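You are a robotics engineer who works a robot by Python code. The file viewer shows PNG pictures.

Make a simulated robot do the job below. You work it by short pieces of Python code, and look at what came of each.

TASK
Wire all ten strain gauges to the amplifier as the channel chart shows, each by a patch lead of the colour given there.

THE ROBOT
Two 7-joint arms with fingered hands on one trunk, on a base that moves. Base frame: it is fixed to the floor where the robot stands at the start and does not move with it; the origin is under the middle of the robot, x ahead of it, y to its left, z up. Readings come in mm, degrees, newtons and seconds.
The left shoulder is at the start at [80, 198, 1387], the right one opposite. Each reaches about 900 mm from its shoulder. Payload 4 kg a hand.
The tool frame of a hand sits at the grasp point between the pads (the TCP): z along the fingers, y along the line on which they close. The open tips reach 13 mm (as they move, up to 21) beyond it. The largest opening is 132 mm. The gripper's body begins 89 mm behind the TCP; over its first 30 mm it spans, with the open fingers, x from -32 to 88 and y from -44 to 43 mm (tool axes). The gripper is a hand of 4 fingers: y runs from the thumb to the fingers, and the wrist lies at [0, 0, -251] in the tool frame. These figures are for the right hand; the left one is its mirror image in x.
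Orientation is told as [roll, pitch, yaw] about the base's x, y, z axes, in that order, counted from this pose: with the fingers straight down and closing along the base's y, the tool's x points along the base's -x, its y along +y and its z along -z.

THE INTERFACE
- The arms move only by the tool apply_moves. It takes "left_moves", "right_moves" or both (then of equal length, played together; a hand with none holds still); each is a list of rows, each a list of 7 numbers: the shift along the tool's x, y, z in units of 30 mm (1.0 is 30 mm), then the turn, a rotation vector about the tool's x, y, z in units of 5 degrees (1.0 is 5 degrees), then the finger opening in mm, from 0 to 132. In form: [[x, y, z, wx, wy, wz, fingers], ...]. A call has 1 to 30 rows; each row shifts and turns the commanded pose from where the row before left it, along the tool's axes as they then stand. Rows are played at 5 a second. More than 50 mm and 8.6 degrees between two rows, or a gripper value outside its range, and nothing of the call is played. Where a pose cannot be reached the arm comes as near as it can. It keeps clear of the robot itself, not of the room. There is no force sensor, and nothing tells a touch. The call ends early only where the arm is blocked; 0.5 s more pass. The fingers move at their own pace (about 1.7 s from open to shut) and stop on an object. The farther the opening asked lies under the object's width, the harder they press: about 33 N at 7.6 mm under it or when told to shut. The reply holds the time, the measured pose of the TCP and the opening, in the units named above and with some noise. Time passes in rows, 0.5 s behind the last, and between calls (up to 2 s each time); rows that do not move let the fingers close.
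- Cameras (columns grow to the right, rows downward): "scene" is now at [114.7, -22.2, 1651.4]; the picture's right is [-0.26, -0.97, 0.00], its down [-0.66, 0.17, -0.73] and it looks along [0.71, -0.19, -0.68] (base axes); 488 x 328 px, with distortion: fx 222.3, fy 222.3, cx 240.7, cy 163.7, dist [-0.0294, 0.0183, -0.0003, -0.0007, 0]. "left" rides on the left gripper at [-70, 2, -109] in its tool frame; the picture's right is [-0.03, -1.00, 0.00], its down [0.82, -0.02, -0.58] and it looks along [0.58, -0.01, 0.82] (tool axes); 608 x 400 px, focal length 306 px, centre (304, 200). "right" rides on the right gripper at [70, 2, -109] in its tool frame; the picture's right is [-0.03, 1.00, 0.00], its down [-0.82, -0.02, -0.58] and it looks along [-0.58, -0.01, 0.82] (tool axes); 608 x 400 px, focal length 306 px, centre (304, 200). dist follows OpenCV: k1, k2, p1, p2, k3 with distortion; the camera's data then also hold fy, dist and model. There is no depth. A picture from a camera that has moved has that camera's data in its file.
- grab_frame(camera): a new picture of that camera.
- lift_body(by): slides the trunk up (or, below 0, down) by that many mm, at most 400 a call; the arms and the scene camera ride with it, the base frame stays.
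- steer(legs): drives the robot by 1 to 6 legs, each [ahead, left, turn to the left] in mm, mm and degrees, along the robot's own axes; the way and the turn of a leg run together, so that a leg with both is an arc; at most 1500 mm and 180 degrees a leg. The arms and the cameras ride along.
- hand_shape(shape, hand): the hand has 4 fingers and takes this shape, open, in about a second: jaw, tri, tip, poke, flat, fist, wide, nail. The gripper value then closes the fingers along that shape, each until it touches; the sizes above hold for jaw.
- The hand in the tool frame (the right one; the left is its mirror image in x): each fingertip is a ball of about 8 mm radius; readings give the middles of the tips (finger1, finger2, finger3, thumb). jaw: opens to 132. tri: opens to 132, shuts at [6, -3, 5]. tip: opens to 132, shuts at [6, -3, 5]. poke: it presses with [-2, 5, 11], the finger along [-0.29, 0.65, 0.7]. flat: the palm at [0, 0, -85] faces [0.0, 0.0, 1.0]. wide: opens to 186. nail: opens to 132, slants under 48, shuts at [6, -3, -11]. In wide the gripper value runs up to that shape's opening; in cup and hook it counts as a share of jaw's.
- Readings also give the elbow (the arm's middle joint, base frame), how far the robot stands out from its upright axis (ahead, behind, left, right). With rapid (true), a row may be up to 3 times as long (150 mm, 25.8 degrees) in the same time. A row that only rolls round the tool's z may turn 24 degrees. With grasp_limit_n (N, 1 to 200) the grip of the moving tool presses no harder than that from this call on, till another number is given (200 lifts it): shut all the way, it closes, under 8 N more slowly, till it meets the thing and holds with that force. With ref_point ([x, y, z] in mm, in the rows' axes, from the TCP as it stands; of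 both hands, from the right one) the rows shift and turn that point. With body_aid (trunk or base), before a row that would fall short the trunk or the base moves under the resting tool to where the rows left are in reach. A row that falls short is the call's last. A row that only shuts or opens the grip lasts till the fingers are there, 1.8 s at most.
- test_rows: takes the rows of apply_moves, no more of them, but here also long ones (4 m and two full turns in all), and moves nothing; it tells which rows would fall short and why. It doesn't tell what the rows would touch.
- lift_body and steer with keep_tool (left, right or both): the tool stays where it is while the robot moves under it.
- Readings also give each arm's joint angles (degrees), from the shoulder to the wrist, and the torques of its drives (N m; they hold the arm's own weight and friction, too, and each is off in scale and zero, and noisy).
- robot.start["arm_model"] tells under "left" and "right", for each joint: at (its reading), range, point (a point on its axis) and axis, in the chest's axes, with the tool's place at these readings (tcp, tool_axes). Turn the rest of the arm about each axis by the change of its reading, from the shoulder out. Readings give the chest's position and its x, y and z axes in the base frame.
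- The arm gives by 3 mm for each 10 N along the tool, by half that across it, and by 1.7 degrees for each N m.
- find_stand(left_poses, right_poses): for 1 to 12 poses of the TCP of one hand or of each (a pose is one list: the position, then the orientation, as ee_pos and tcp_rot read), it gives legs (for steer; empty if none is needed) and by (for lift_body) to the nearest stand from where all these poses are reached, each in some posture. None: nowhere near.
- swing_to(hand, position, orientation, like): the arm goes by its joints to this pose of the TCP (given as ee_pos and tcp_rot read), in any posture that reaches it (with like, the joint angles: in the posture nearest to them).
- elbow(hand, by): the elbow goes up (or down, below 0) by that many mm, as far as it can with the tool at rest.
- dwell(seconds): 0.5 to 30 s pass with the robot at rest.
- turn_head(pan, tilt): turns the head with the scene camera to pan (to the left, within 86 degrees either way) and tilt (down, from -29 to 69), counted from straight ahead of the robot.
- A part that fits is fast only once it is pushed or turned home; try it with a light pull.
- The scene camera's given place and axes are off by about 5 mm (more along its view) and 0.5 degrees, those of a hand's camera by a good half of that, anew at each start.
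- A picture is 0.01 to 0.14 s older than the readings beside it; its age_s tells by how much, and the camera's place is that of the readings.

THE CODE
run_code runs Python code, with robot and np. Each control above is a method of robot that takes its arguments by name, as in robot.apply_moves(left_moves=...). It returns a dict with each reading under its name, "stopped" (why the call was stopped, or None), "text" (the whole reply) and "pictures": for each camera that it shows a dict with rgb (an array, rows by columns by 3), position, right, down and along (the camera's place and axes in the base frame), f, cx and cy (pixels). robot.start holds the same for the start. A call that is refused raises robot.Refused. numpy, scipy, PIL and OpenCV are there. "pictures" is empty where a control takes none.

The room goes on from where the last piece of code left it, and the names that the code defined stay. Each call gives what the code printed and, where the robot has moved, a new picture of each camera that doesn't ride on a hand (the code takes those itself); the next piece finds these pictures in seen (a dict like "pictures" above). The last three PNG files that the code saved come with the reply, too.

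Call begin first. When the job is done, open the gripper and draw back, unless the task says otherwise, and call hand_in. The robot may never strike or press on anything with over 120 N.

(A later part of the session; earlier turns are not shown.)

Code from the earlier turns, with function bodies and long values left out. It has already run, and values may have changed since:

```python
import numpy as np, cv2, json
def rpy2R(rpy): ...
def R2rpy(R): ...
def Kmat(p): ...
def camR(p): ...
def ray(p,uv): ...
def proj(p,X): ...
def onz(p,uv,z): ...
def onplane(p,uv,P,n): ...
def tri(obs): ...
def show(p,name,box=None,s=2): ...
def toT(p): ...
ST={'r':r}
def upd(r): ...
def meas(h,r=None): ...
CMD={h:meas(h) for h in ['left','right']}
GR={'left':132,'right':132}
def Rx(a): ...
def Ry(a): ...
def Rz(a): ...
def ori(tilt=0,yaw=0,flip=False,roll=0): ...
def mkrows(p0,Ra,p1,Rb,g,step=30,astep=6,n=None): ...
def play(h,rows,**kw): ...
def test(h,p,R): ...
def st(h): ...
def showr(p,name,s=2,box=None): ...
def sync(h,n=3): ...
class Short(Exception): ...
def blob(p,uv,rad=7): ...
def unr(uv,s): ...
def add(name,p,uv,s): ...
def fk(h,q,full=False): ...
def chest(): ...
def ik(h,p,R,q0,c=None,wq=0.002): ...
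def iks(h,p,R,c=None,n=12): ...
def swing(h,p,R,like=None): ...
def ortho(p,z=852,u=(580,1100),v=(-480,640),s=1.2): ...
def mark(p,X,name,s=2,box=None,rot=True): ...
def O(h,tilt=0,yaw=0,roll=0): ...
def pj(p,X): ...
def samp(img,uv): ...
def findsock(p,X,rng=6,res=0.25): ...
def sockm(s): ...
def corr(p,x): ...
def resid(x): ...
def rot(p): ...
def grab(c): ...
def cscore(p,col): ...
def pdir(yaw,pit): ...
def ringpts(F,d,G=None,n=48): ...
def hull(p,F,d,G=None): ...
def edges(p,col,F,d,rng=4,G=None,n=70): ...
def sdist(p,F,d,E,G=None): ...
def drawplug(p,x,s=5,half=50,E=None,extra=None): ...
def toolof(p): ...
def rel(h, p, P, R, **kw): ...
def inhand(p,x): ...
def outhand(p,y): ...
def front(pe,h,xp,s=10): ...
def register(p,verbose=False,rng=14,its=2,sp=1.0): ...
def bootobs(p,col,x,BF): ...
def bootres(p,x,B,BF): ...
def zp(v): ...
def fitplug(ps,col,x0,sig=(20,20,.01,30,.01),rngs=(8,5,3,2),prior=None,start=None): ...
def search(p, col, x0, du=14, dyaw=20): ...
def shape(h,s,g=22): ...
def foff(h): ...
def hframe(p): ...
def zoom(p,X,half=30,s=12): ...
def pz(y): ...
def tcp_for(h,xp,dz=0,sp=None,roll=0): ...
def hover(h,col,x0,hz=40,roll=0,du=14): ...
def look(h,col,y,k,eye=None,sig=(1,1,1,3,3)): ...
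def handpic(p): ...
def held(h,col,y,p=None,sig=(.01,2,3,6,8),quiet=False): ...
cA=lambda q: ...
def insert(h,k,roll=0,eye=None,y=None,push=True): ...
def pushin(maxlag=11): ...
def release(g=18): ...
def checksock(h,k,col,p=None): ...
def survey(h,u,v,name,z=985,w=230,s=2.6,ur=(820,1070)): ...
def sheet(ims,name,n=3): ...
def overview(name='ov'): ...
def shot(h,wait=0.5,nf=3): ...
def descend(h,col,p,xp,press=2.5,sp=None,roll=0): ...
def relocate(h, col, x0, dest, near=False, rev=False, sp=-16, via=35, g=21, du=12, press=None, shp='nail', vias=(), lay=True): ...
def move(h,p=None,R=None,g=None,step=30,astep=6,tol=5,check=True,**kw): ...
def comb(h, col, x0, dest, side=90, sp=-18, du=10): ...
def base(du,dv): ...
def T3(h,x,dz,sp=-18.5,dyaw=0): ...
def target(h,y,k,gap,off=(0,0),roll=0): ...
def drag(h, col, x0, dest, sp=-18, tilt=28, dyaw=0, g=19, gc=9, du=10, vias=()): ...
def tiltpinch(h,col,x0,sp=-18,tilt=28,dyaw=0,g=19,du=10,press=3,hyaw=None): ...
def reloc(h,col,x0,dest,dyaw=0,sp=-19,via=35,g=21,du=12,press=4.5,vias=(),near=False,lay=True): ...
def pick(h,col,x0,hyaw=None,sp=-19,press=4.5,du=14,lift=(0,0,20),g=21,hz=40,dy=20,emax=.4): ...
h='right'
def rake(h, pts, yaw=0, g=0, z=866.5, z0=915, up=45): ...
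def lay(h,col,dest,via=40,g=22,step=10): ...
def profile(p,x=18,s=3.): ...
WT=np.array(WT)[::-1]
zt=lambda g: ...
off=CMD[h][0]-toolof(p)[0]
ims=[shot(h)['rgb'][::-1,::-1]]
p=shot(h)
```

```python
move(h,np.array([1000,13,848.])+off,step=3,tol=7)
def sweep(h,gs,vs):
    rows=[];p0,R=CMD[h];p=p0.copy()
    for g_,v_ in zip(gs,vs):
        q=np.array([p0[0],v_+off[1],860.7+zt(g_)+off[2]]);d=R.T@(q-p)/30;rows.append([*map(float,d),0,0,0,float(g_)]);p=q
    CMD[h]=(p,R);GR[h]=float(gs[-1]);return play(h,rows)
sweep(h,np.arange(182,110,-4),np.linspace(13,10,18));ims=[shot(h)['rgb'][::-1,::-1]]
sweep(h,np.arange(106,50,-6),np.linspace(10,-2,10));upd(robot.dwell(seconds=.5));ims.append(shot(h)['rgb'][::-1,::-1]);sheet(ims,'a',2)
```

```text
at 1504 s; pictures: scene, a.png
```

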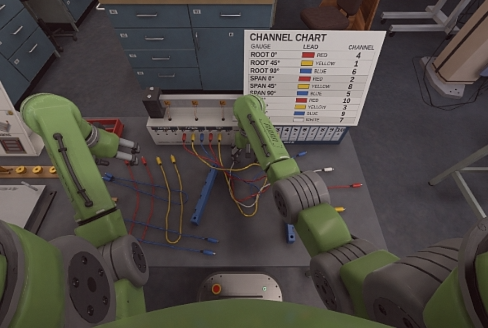

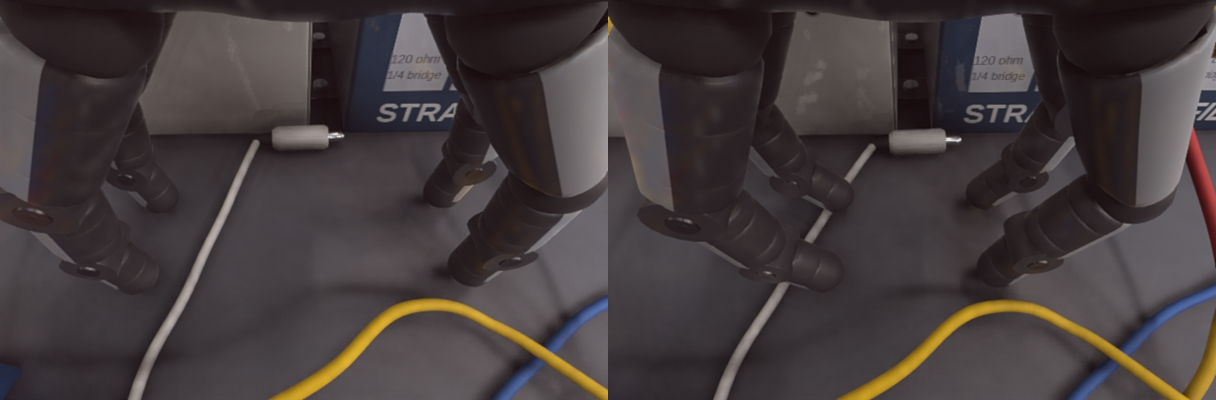

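```python
move(h,CMD[h][0]+[0,0,12],step=4)
move(h,g=120);move(h,[990,12,950],step=12)
move(h,[930,20,985],O(h,0),g=132);p=register(shot(h));print(p['nreg'])
show(ortho(p,855,(870,1075),(-120,200),3.2),'sv',s=1);overview()
```

```text
47
at 1510 s; pictures: scene, sv.png, ov.png
```

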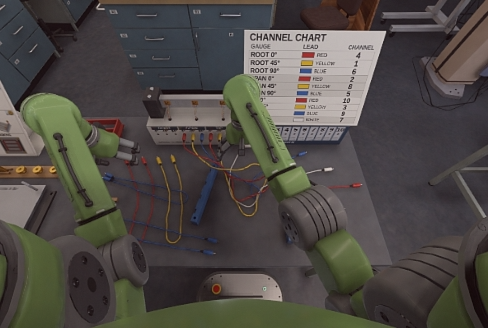

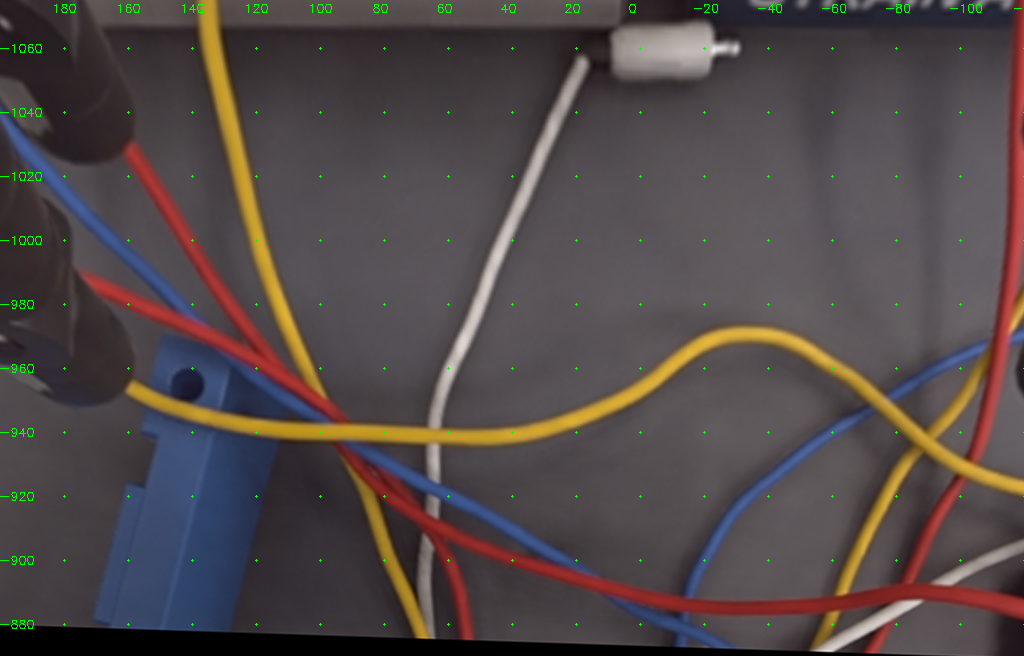

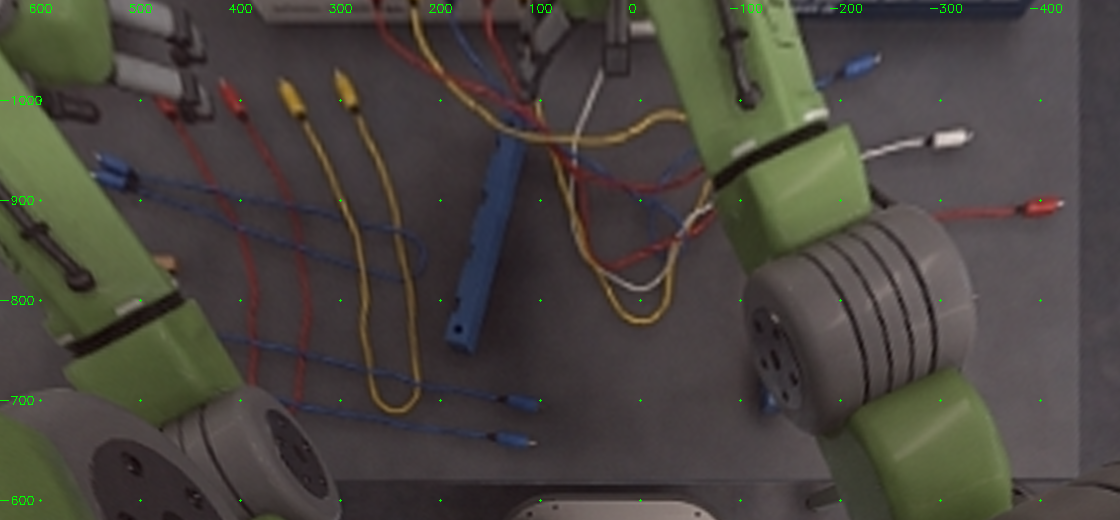

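```python
shape(h,'jaw',0)
R=O(h,0,-22)
move(h,np.array([1013,37,955])+off,R,step=20)
move(h,np.array([1013,37,880])+off,R,step=12)
p=register(shot(h));ims=[p['rgb'][::-1,::-1]];print(toolof(p)[0],p['nreg'])
move(h,np.array([1013,37,865.])+off,R,step=4,tol=7);ims.append(shot(h)['rgb'][::-1,::-1])
move(h,np.array([982,38,865.])+off,O(h,0,-15),step=4,tol=8);ims.append(shot(h)['rgb'][::-1,::-1])
move(h,np.array([952,36,865.])+off,O(h,0,-10),step=4,tol=8);upd(robot.dwell(seconds=1));ims.append(shot(h)['rgb'][::-1,::-1])
move(h,CMD[h][0]+[0,0,8],step=2);move(h,CMD[h][0]+[10,0,60],step=10)
sheet(ims,'a',2)
move(h,[930,20,985],O(h,0),g=132);p=register(shot(h));print(p['nreg'])
show(ortho(p,855,(870,1075),(-120,200),3.2),'sv',s=1)
```

```text
[1010.83   37.11  879.17] 0
48
at 1533 s; pictures: scene, a.png, sv.png
```

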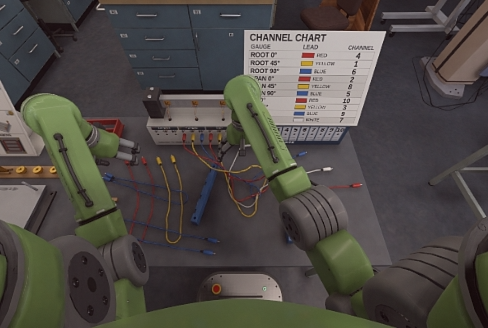

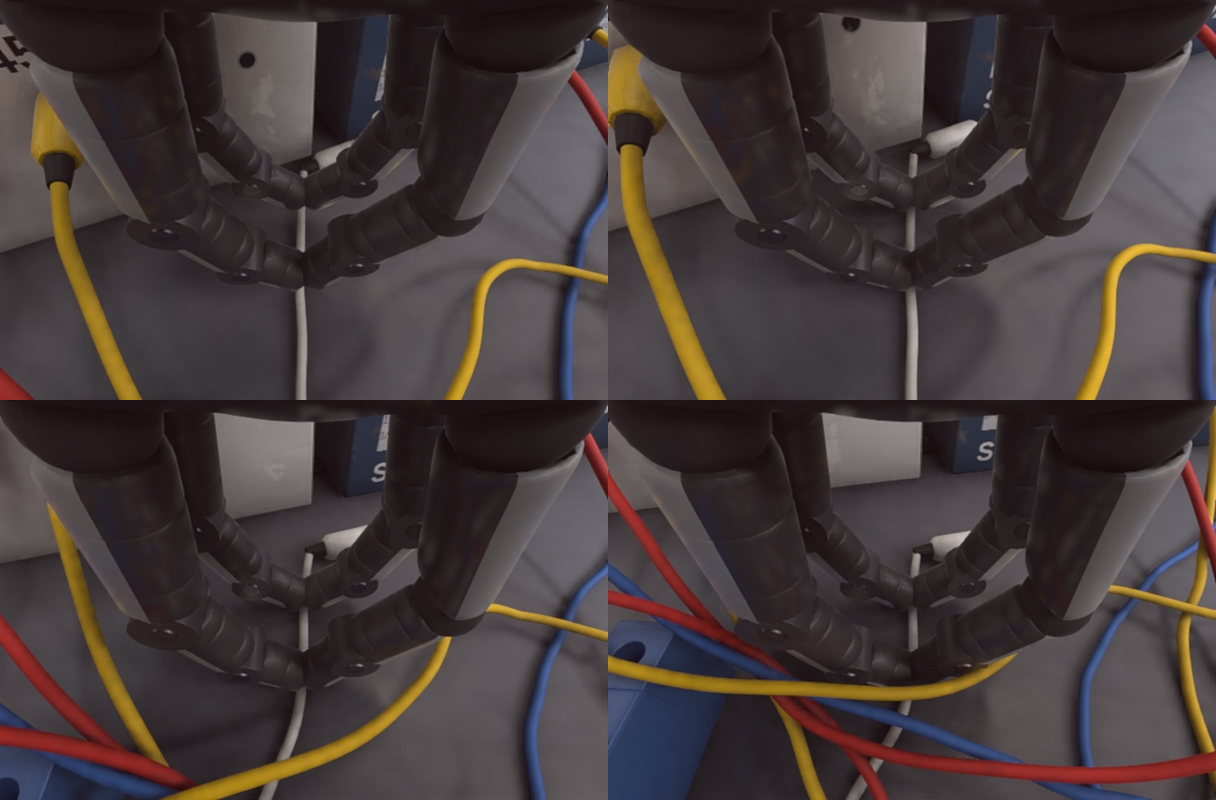

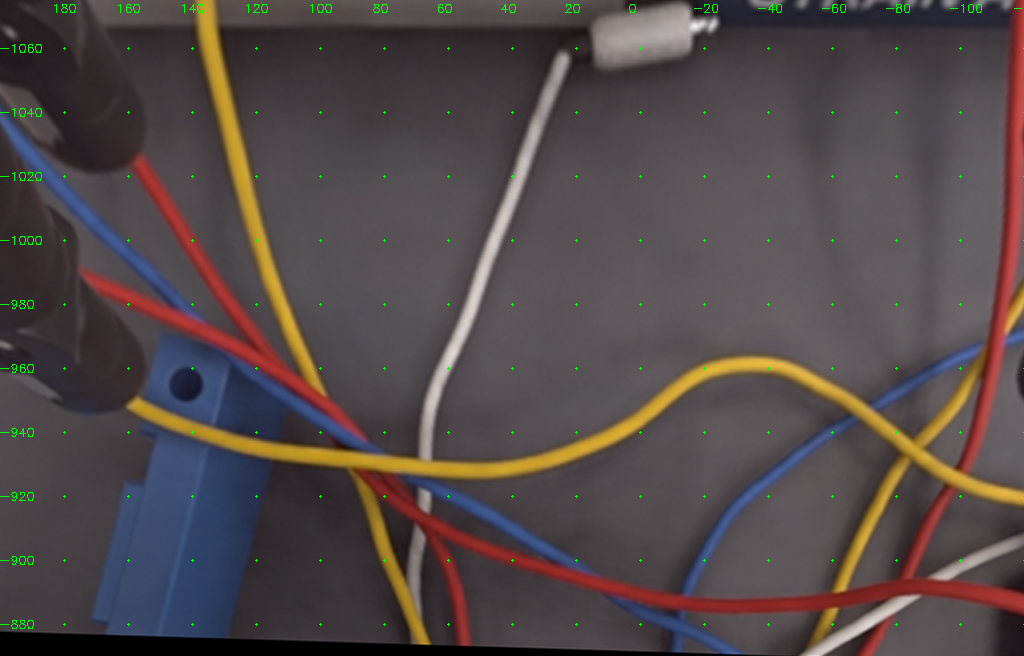

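```python
move(h,[930,-250,990],O(h,0,-30),g=100)
xW=reloc(h,'W',[947,-328,-83],[945,-240,-80],via=22)
move(h,[930,-200,990],O(h,0,-30));move(h,[930,20,985],O(h,0),g=132);p=register(shot(h));print(p['nreg'])
show(ortho(p,855,(870,1075),(-120,200),3.2),'sv',s=1);overview()
```

```text
hover [ 949.15 -319.49  857.83  -83.7     0.  ] 0.38 59 0
down [20.97 -0.24 -2.06  0.61  0.12]
held [17.17  0.31  2.8   0.64  0.12] 0.21 34
held [16.58  0.33  3.24  0.65 -1.07] 0.18 34
laid [ 951.34 -237.78  857.97  -71.06   -0.  ] 0.27 58
47
at 1564 s; pictures: scene, reloc.png, sv.png, ov.png
```

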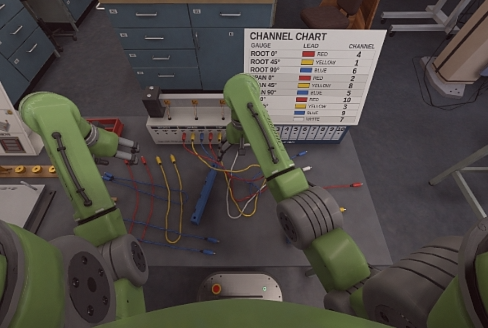

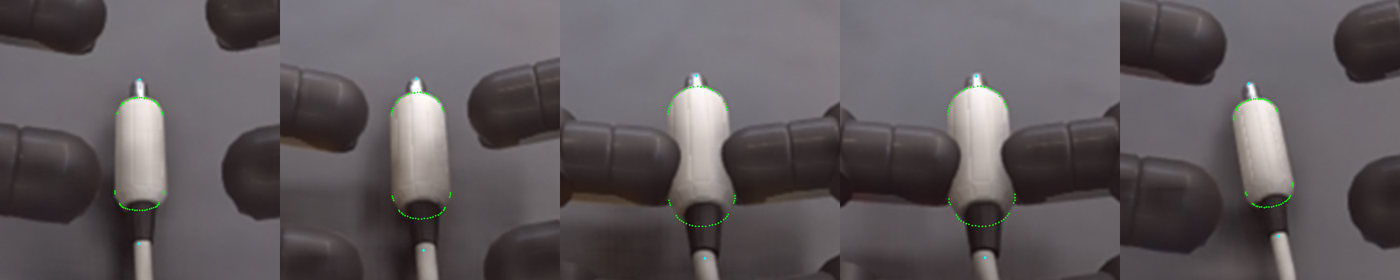

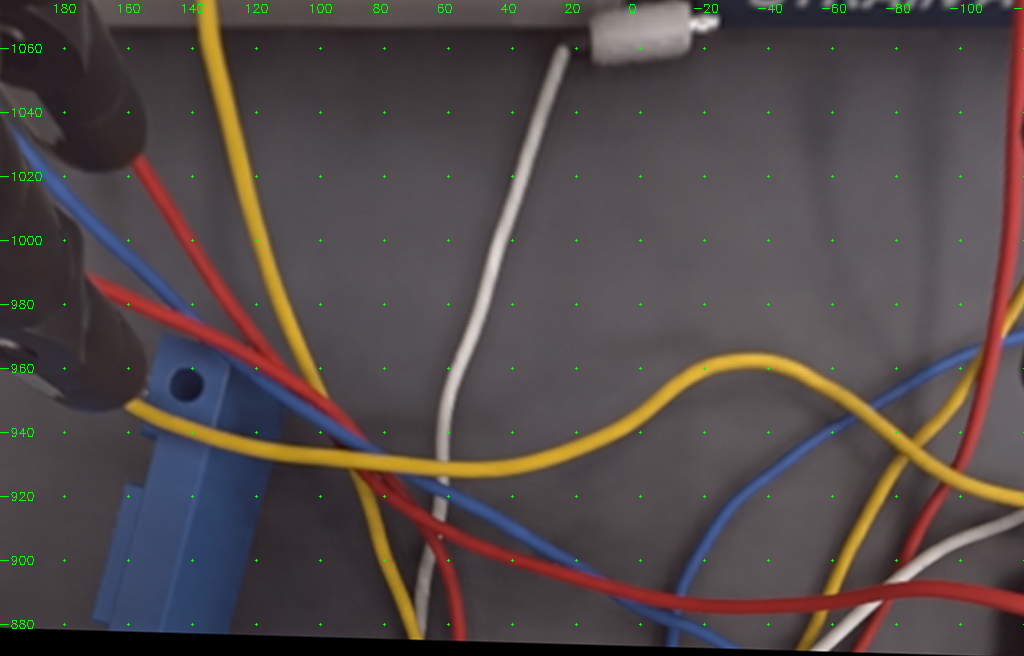

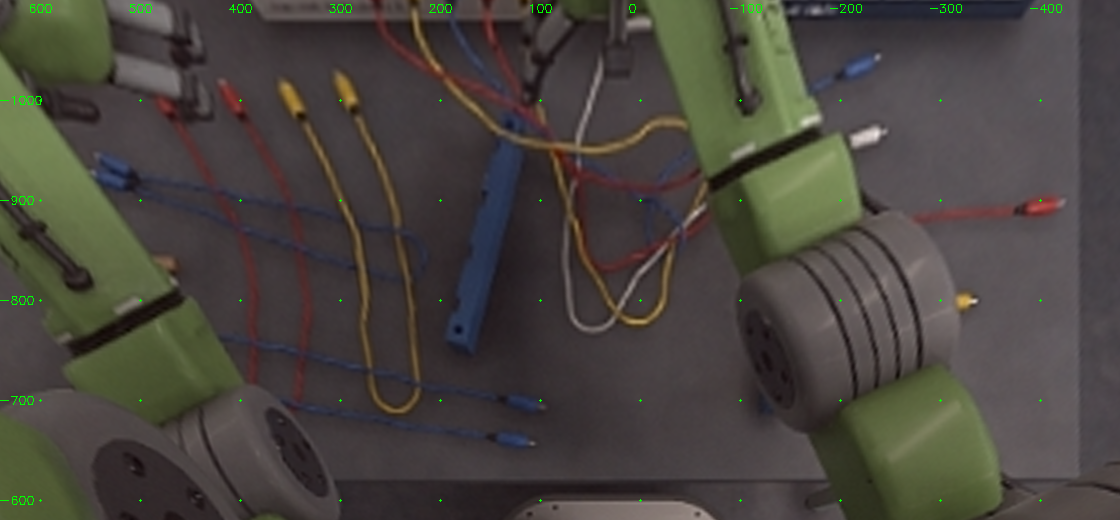

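```python
shape(h,'jaw',0)
R=O(h,0,-18)
move(h,np.array([1018,38,955])+off,R,step=20)
move(h,np.array([1018,38,880])+off,R,step=12)
move(h,np.array([1018,38,865.])+off,R,step=4,tol=7);ims=[shot(h)['rgb'][::-1,::-1]]
move(h,np.array([982,34,865.])+off,O(h,0,-12),step=4,tol=8)
move(h,np.array([950,24,865.])+off,O(h,0,-8),step=4,tol=8);upd(robot.dwell(seconds=1));ims.append(shot(h)['rgb'][::-1,::-1])
move(h,CMD[h][0]+[0,0,8],step=2);move(h,CMD[h][0]+[10,0,60],step=10)
sheet(ims,'a',2)
move(h,[930,20,985],O(h,0),g=132);p=register(shot(h));print(p['nreg'])
show(ortho(p,855,(870,1075),(-120,200),3.2),'sv',s=1)
```

```text
48
at 1587 s; pictures: scene, a.png, sv.png
```

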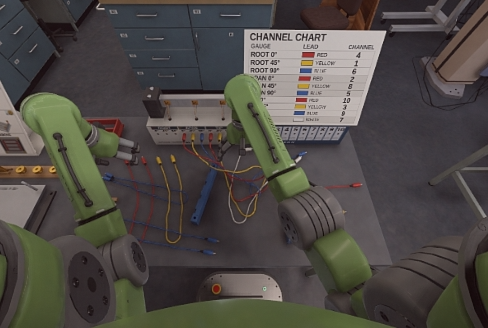

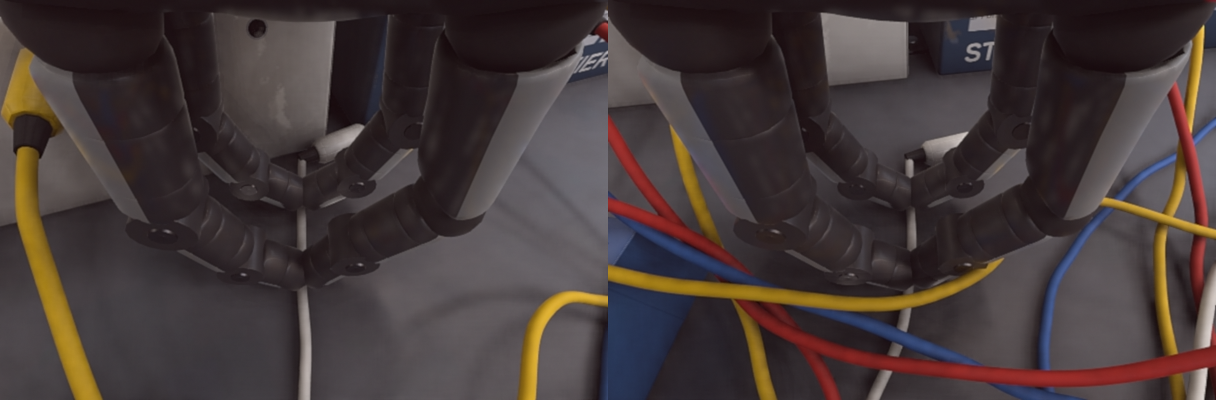

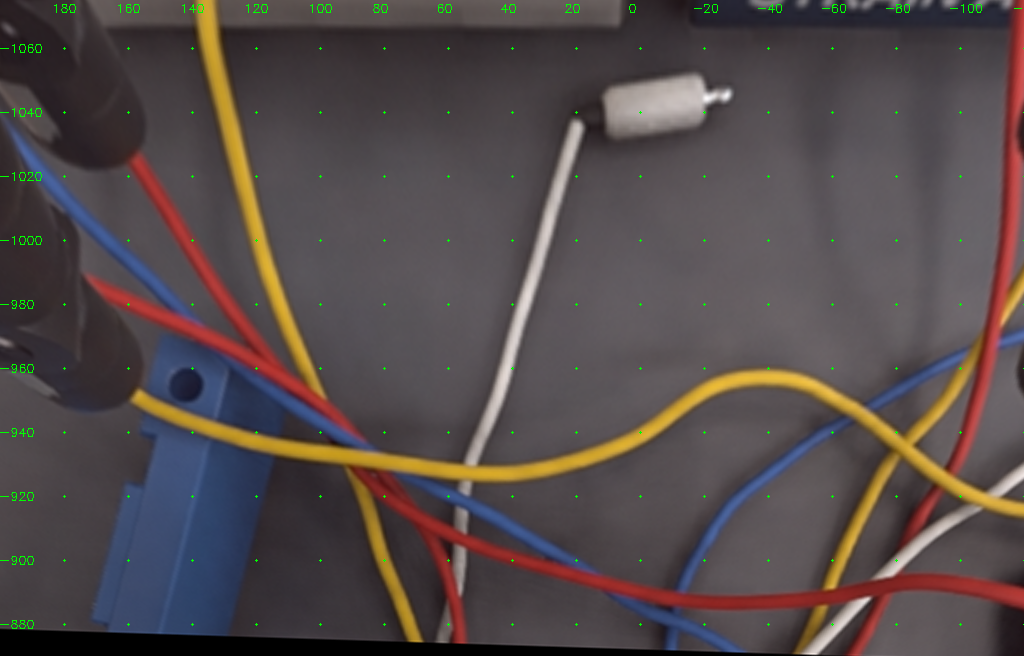

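```python
shape(h,'jaw',0)
R=O(h,0,-16)
move(h,np.array([1008,28.5,955])+off,R,step=20)
move(h,np.array([1008,28.5,880])+off,R,step=12)
move(h,np.array([1008,28.5,865.])+off,R,step=4,tol=7);ims=[shot(h)['rgb'][::-1,::-1]]
move(h,np.array([970,27,865.])+off,O(h,0,-12),step=4,tol=8)
move(h,np.array([928,22,865.])+off,O(h,0,-8),step=4,tol=8);upd(robot.dwell(seconds=1));ims.append(shot(h)['rgb'][::-1,::-1])
move(h,CMD[h][0]+[0,0,8],step=2);move(h,CMD[h][0]+[30,0,10],step=6);move(h,CMD[h][0]+[10,0,50],step=10)
sheet(ims,'a',2)
move(h,[930,20,985],O(h,0),g=132);p=register(shot(h));print(p['nreg'])
show(ortho(p,855,(870,1075),(-120,200),3.2),'sv',s=1);overview()
```

```text
46
at 1611 s; pictures: scene, a.png, sv.png, ov.png
```

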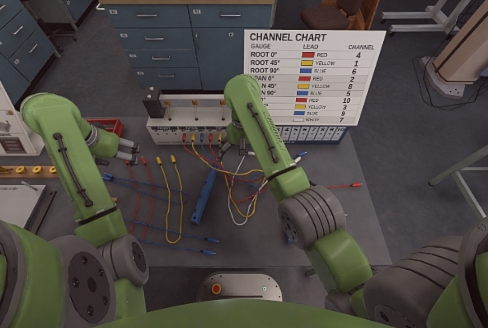

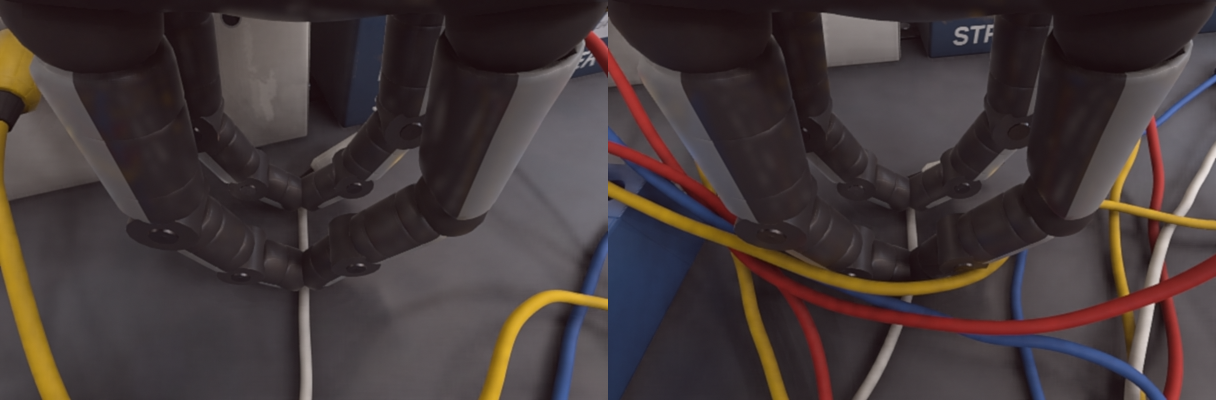

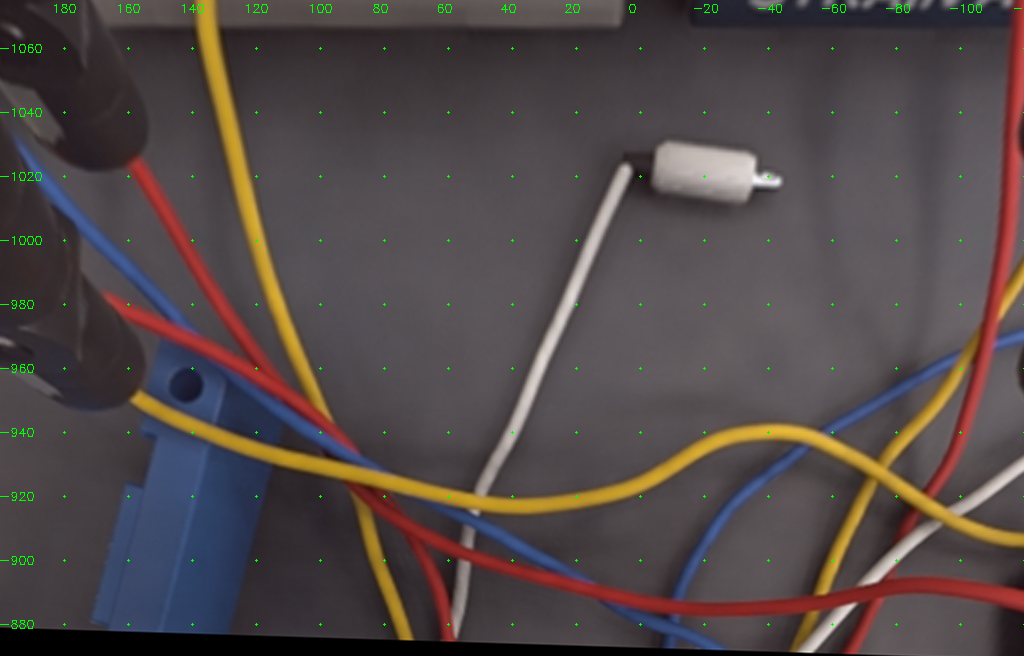

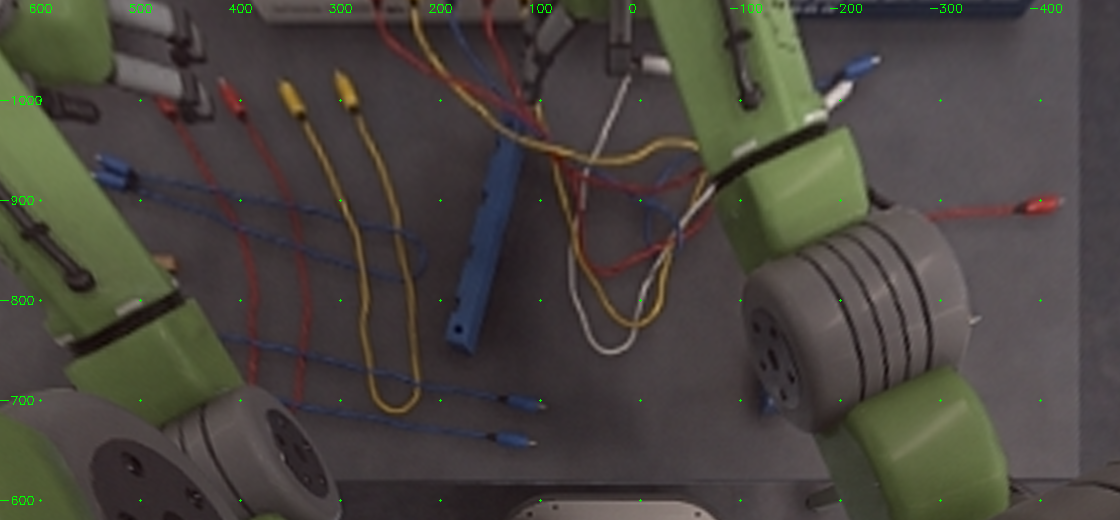

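```python
shape(h,'jaw',0)
R=O(h,0,-22)
move(h,np.array([992,17,955])+off,R,step=20)
move(h,np.array([992,17,880])+off,R,step=12)
move(h,np.array([992,17,865.])+off,R,step=4,tol=7);ims=[shot(h)['rgb'][::-1,::-1]]
move(h,np.array([950,28,865.])+off,O(h,0,-8),step=4,tol=8)
move(h,np.array([912,32,865.])+off,O(h,0,8),step=4,tol=8);upd(robot.dwell(seconds=1));ims.append(shot(h)['rgb'][::-1,::-1])
move(h,CMD[h][0]+[0,0,12],step=2);move(h,CMD[h][0]+[30,0,10],step=6);move(h,CMD[h][0]+[10,0,50],step=10)
sheet(ims,'a',2)
move(h,[930,20,985],O(h,0),g=132);p=register(shot(h));print(p['nreg'])
show(ortho(p,855,(870,1075),(-120,200),3.2),'sv',s=1);overview()
```

```text
46
at 1634 s; pictures: scene, a.png, sv.png, ov.png
```

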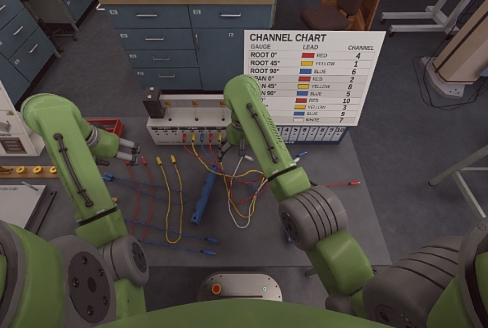

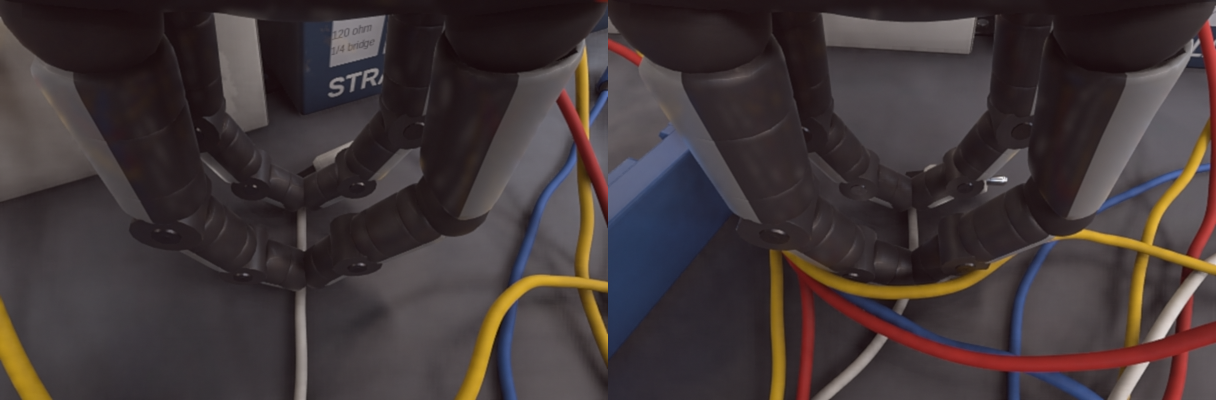

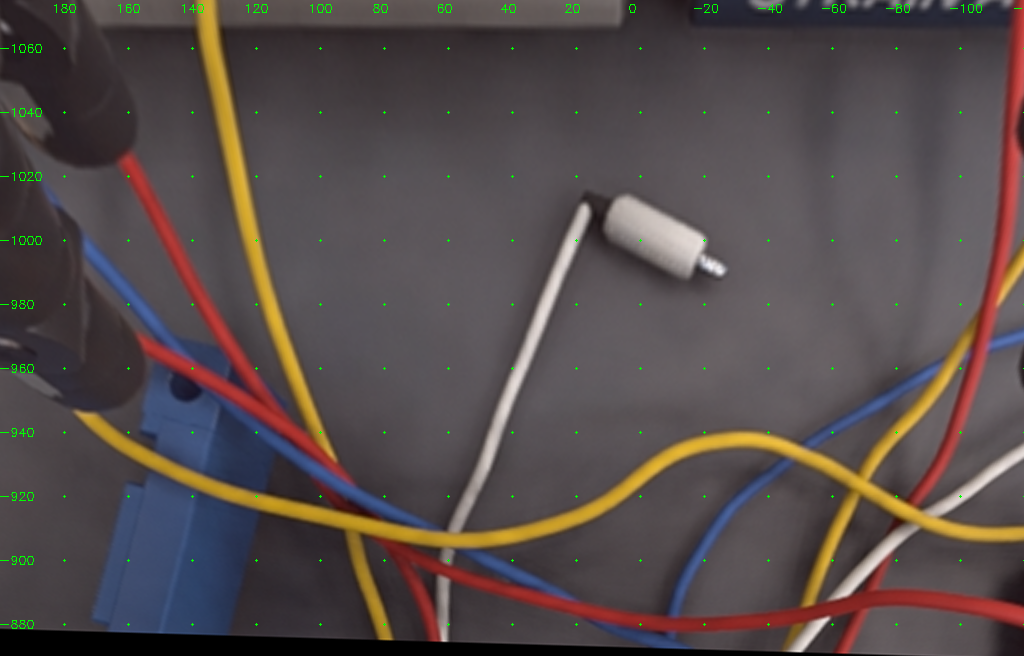

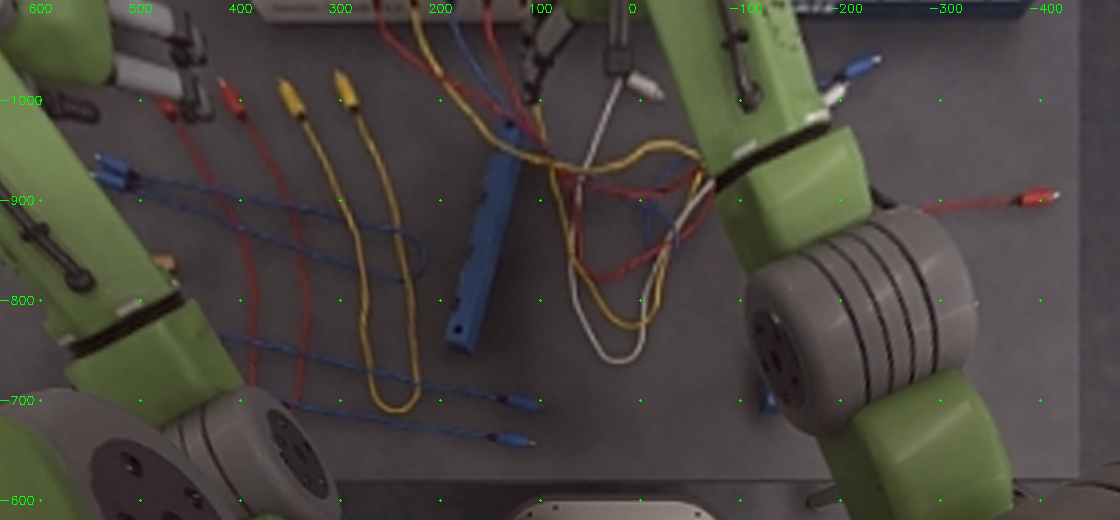

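```python
Hh=np.array([1010,16.])
pts=[tuple(Hh+r_*np.array([np.cos(np.radians(a)),np.sin(np.radians(a))])-[18,0]) for a,r_ in ((-150,37),(-130,33),(-110,32),(-90,32),(-75,31),(-58,30))]
print(np.round(pts))
rake(h,pts,z=867,z0=950,up=60)
move(h,[930,20,985],O(h,0),g=132);p=register(shot(h));print(p['nreg'])
show(ortho(p,855,(870,1075),(-120,200),3.2),'sv',s=1)
```

```text
[[ 960.   -2.]
 [ 971.   -9.]
 [ 981.  -14.]
 [ 992.  -16.]
 [1000.  -14.]
 [1008.   -9.]]
46
at 1654 s; pictures: scene, rake.png, sv.png
```

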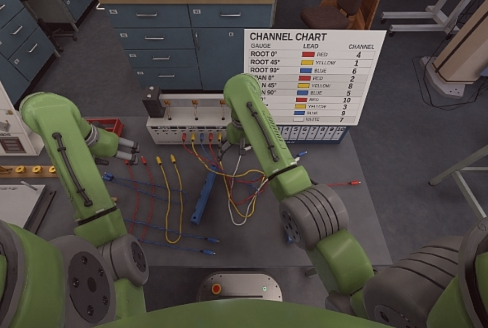

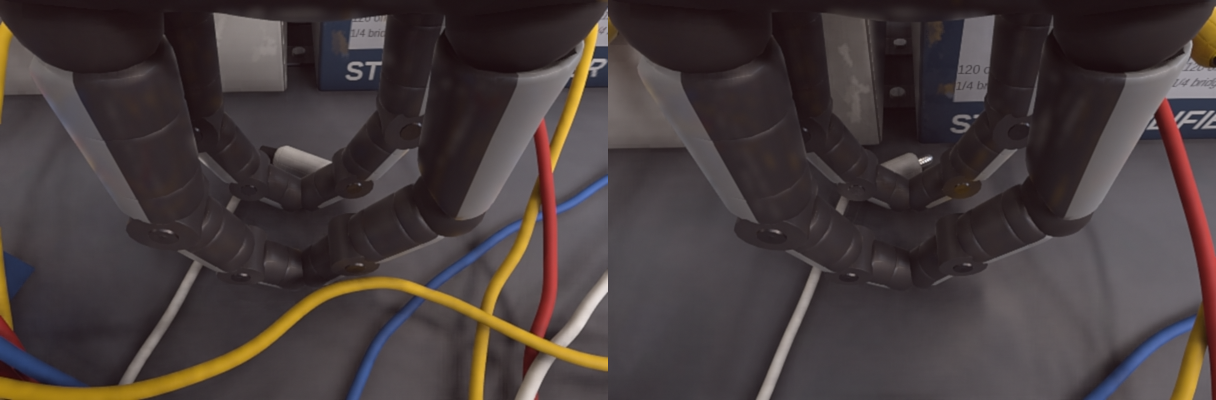

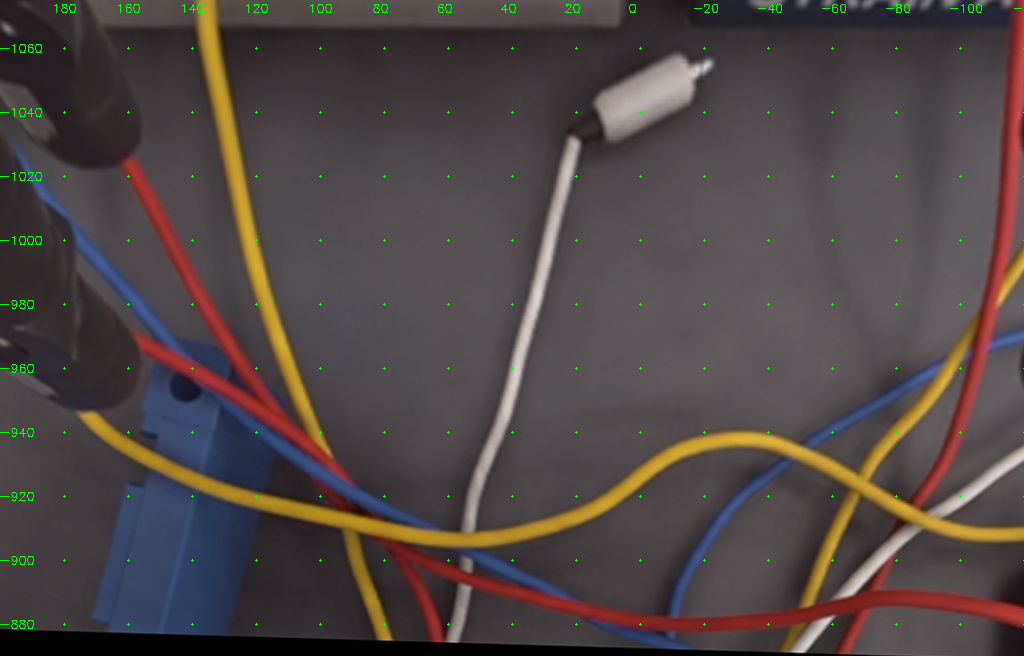

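```python
move(h,[900,-60,1000],O(h,8),g=100)
base(-170,60)
move(h,[690,60,985],O(h,8),g=132);p=register(shot(h));print(p['nreg']);st(h)
show(ortho(p,855,(610,900),(-130,250),2.8),'sv',s=1);overview()
```

```text
chest [ 255.13   85.41 1338.7 ]
0
right p [689.71  61.65 985.4 ] err [-0.09  1.1   0.26] aerr [0.13 0.1  0.07] w 131.8 q [-28.4, -31.5, 87.6, 59.5, 49.4, -139.2, -9.8]
at 1660 s; pictures: scene, sv.png, ov.png
```

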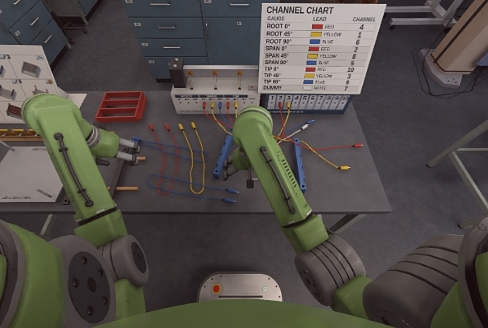

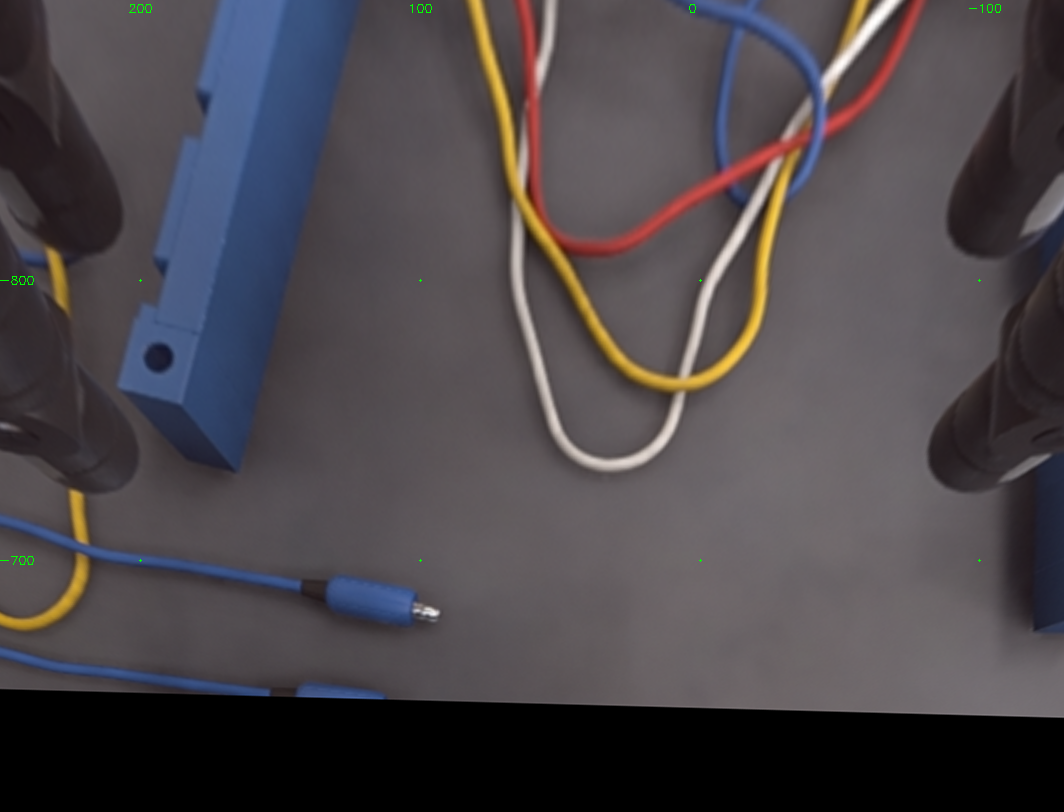

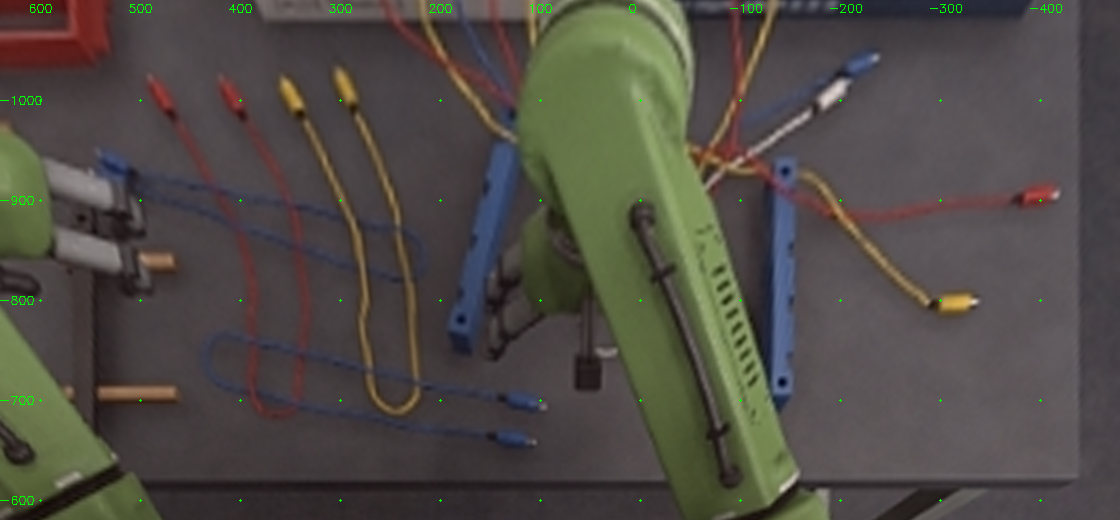

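```python
rake(h,[(729,32),(690,32)],z=864.3,z0=930,up=12)
move(h,CMD[h][0]+[5,0,50],step=10)
move(h,[800,-180,1010],O(h,15),g=132);p=register(shot(h));print(p['nreg'])
move(h,[860,10,1000],O(h,10),g=132);p=register(shot(h));print(p['nreg'])
show(ortho(p,856,(780,1075),(-240,200),2.4),'sv',s=1)
```

```text
55
59
at 1681 s; pictures: scene, rake.png, sv.png
```

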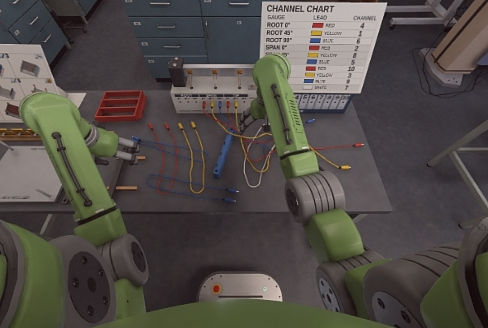

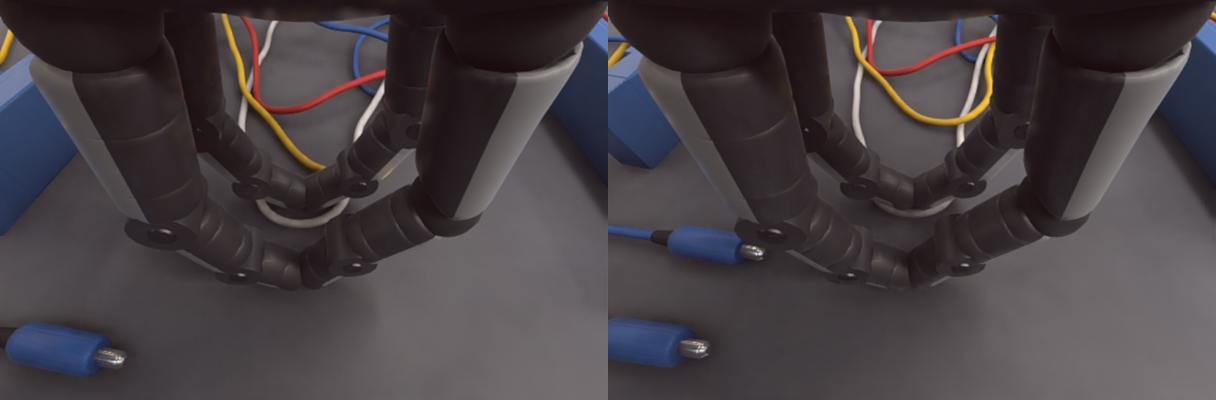

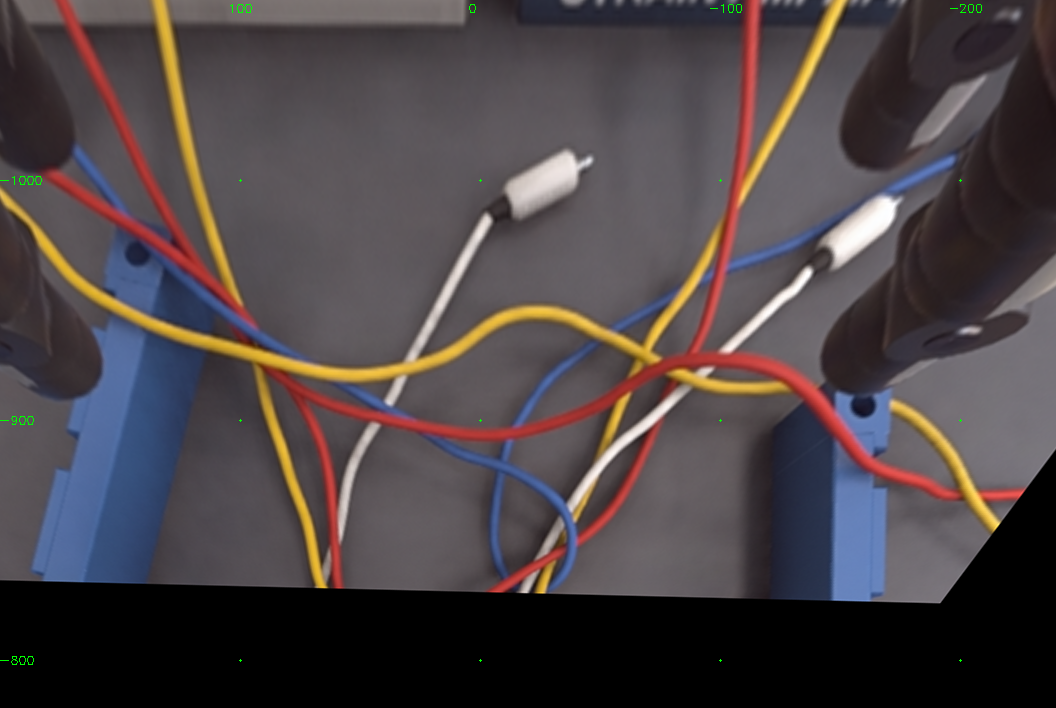

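```python
move(h,[700,60,990],O(h,5,-50),g=50)
xA=drag(h,'B',[683,102,-100],[728,82,-92],sp=-18,tilt=25)
move(h,[680,90,960],O(h,0,-60),step=15)
move(h,[670,80,985],O(h,8),g=132);p=register(shot(h));st(h)
show(ortho(p,856,(600,860),(-80,270),3),'sv',s=1)
```

```text
hover [ 681.59  101.06  858.51 -101.6     0.  ] 0.28 60 0
laid [725.2   85.49 858.48 -90.51  -0.  ] 0.11 60
right p [669.79  79.84 985.6 ] err [-0.21 -0.16  0.6 ] aerr [ 0.2  -0.   -0.09] w 131.7 q [-32.4, -29.4, 80.8, 68.1, 55.2, -147.4, 0.3]
at 1706 s; pictures: scene, reloc.png, sv.png
```

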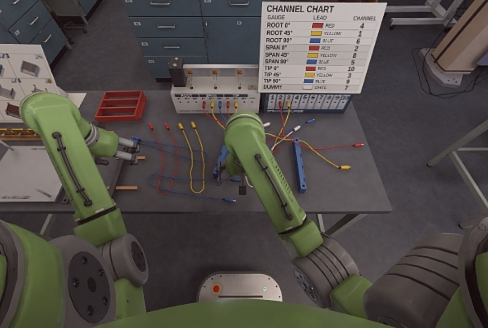

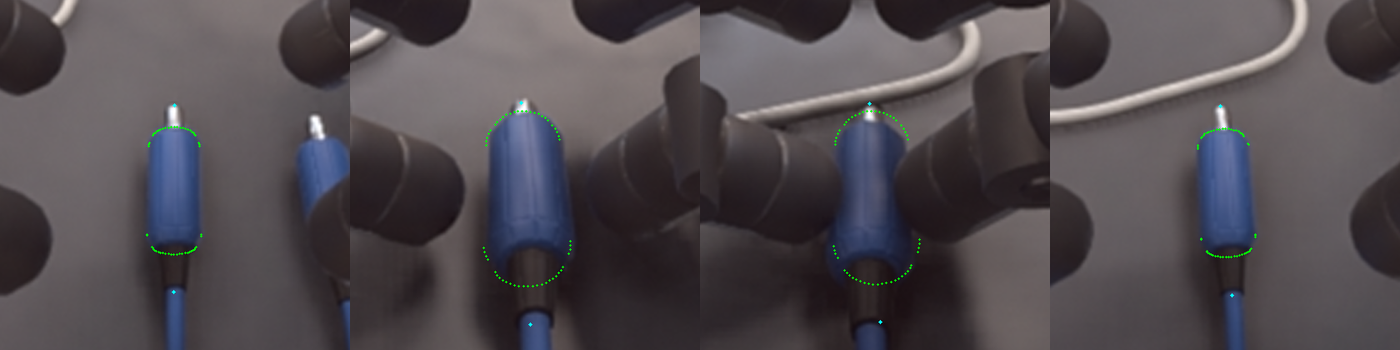

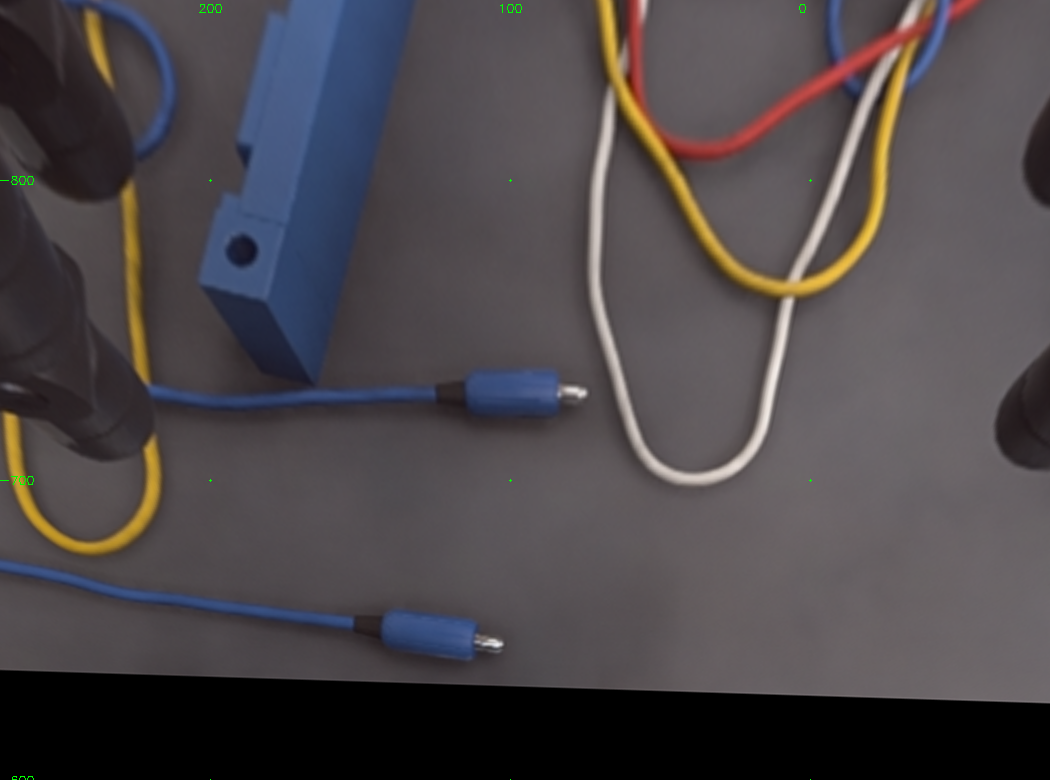

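```python
move(h,[660,110,940],O(h,0),g=0,step=20)
rake(h,[(640,132),(640,132)][:0]+[(614,132),(641,132)],z=866,z0=900,up=45)
move(h,[700,115,925],O(h,0,-60),step=20)
y=pick(h,'B',[726,85,-90],hyaw=-99,hz=55)
overview()
```

```text
hover [725.41  85.22 858.49 -90.44  -0.  ] 0.09 60 0
down 0.11 58 0 [19.09  2.42  0.45  8.53 -0.01]
held [19.31 -0.67  0.18  0.16 -2.56] 0.29 41
free fit [21.33 -0.76 -1.44  0.05 -0.09]
held [20.52 -0.71 -0.77  0.16 -0.7 ] 0.23 42
seat -0.5
at 1737 s; pictures: scene, rake.png, pick.png, ov.png
```

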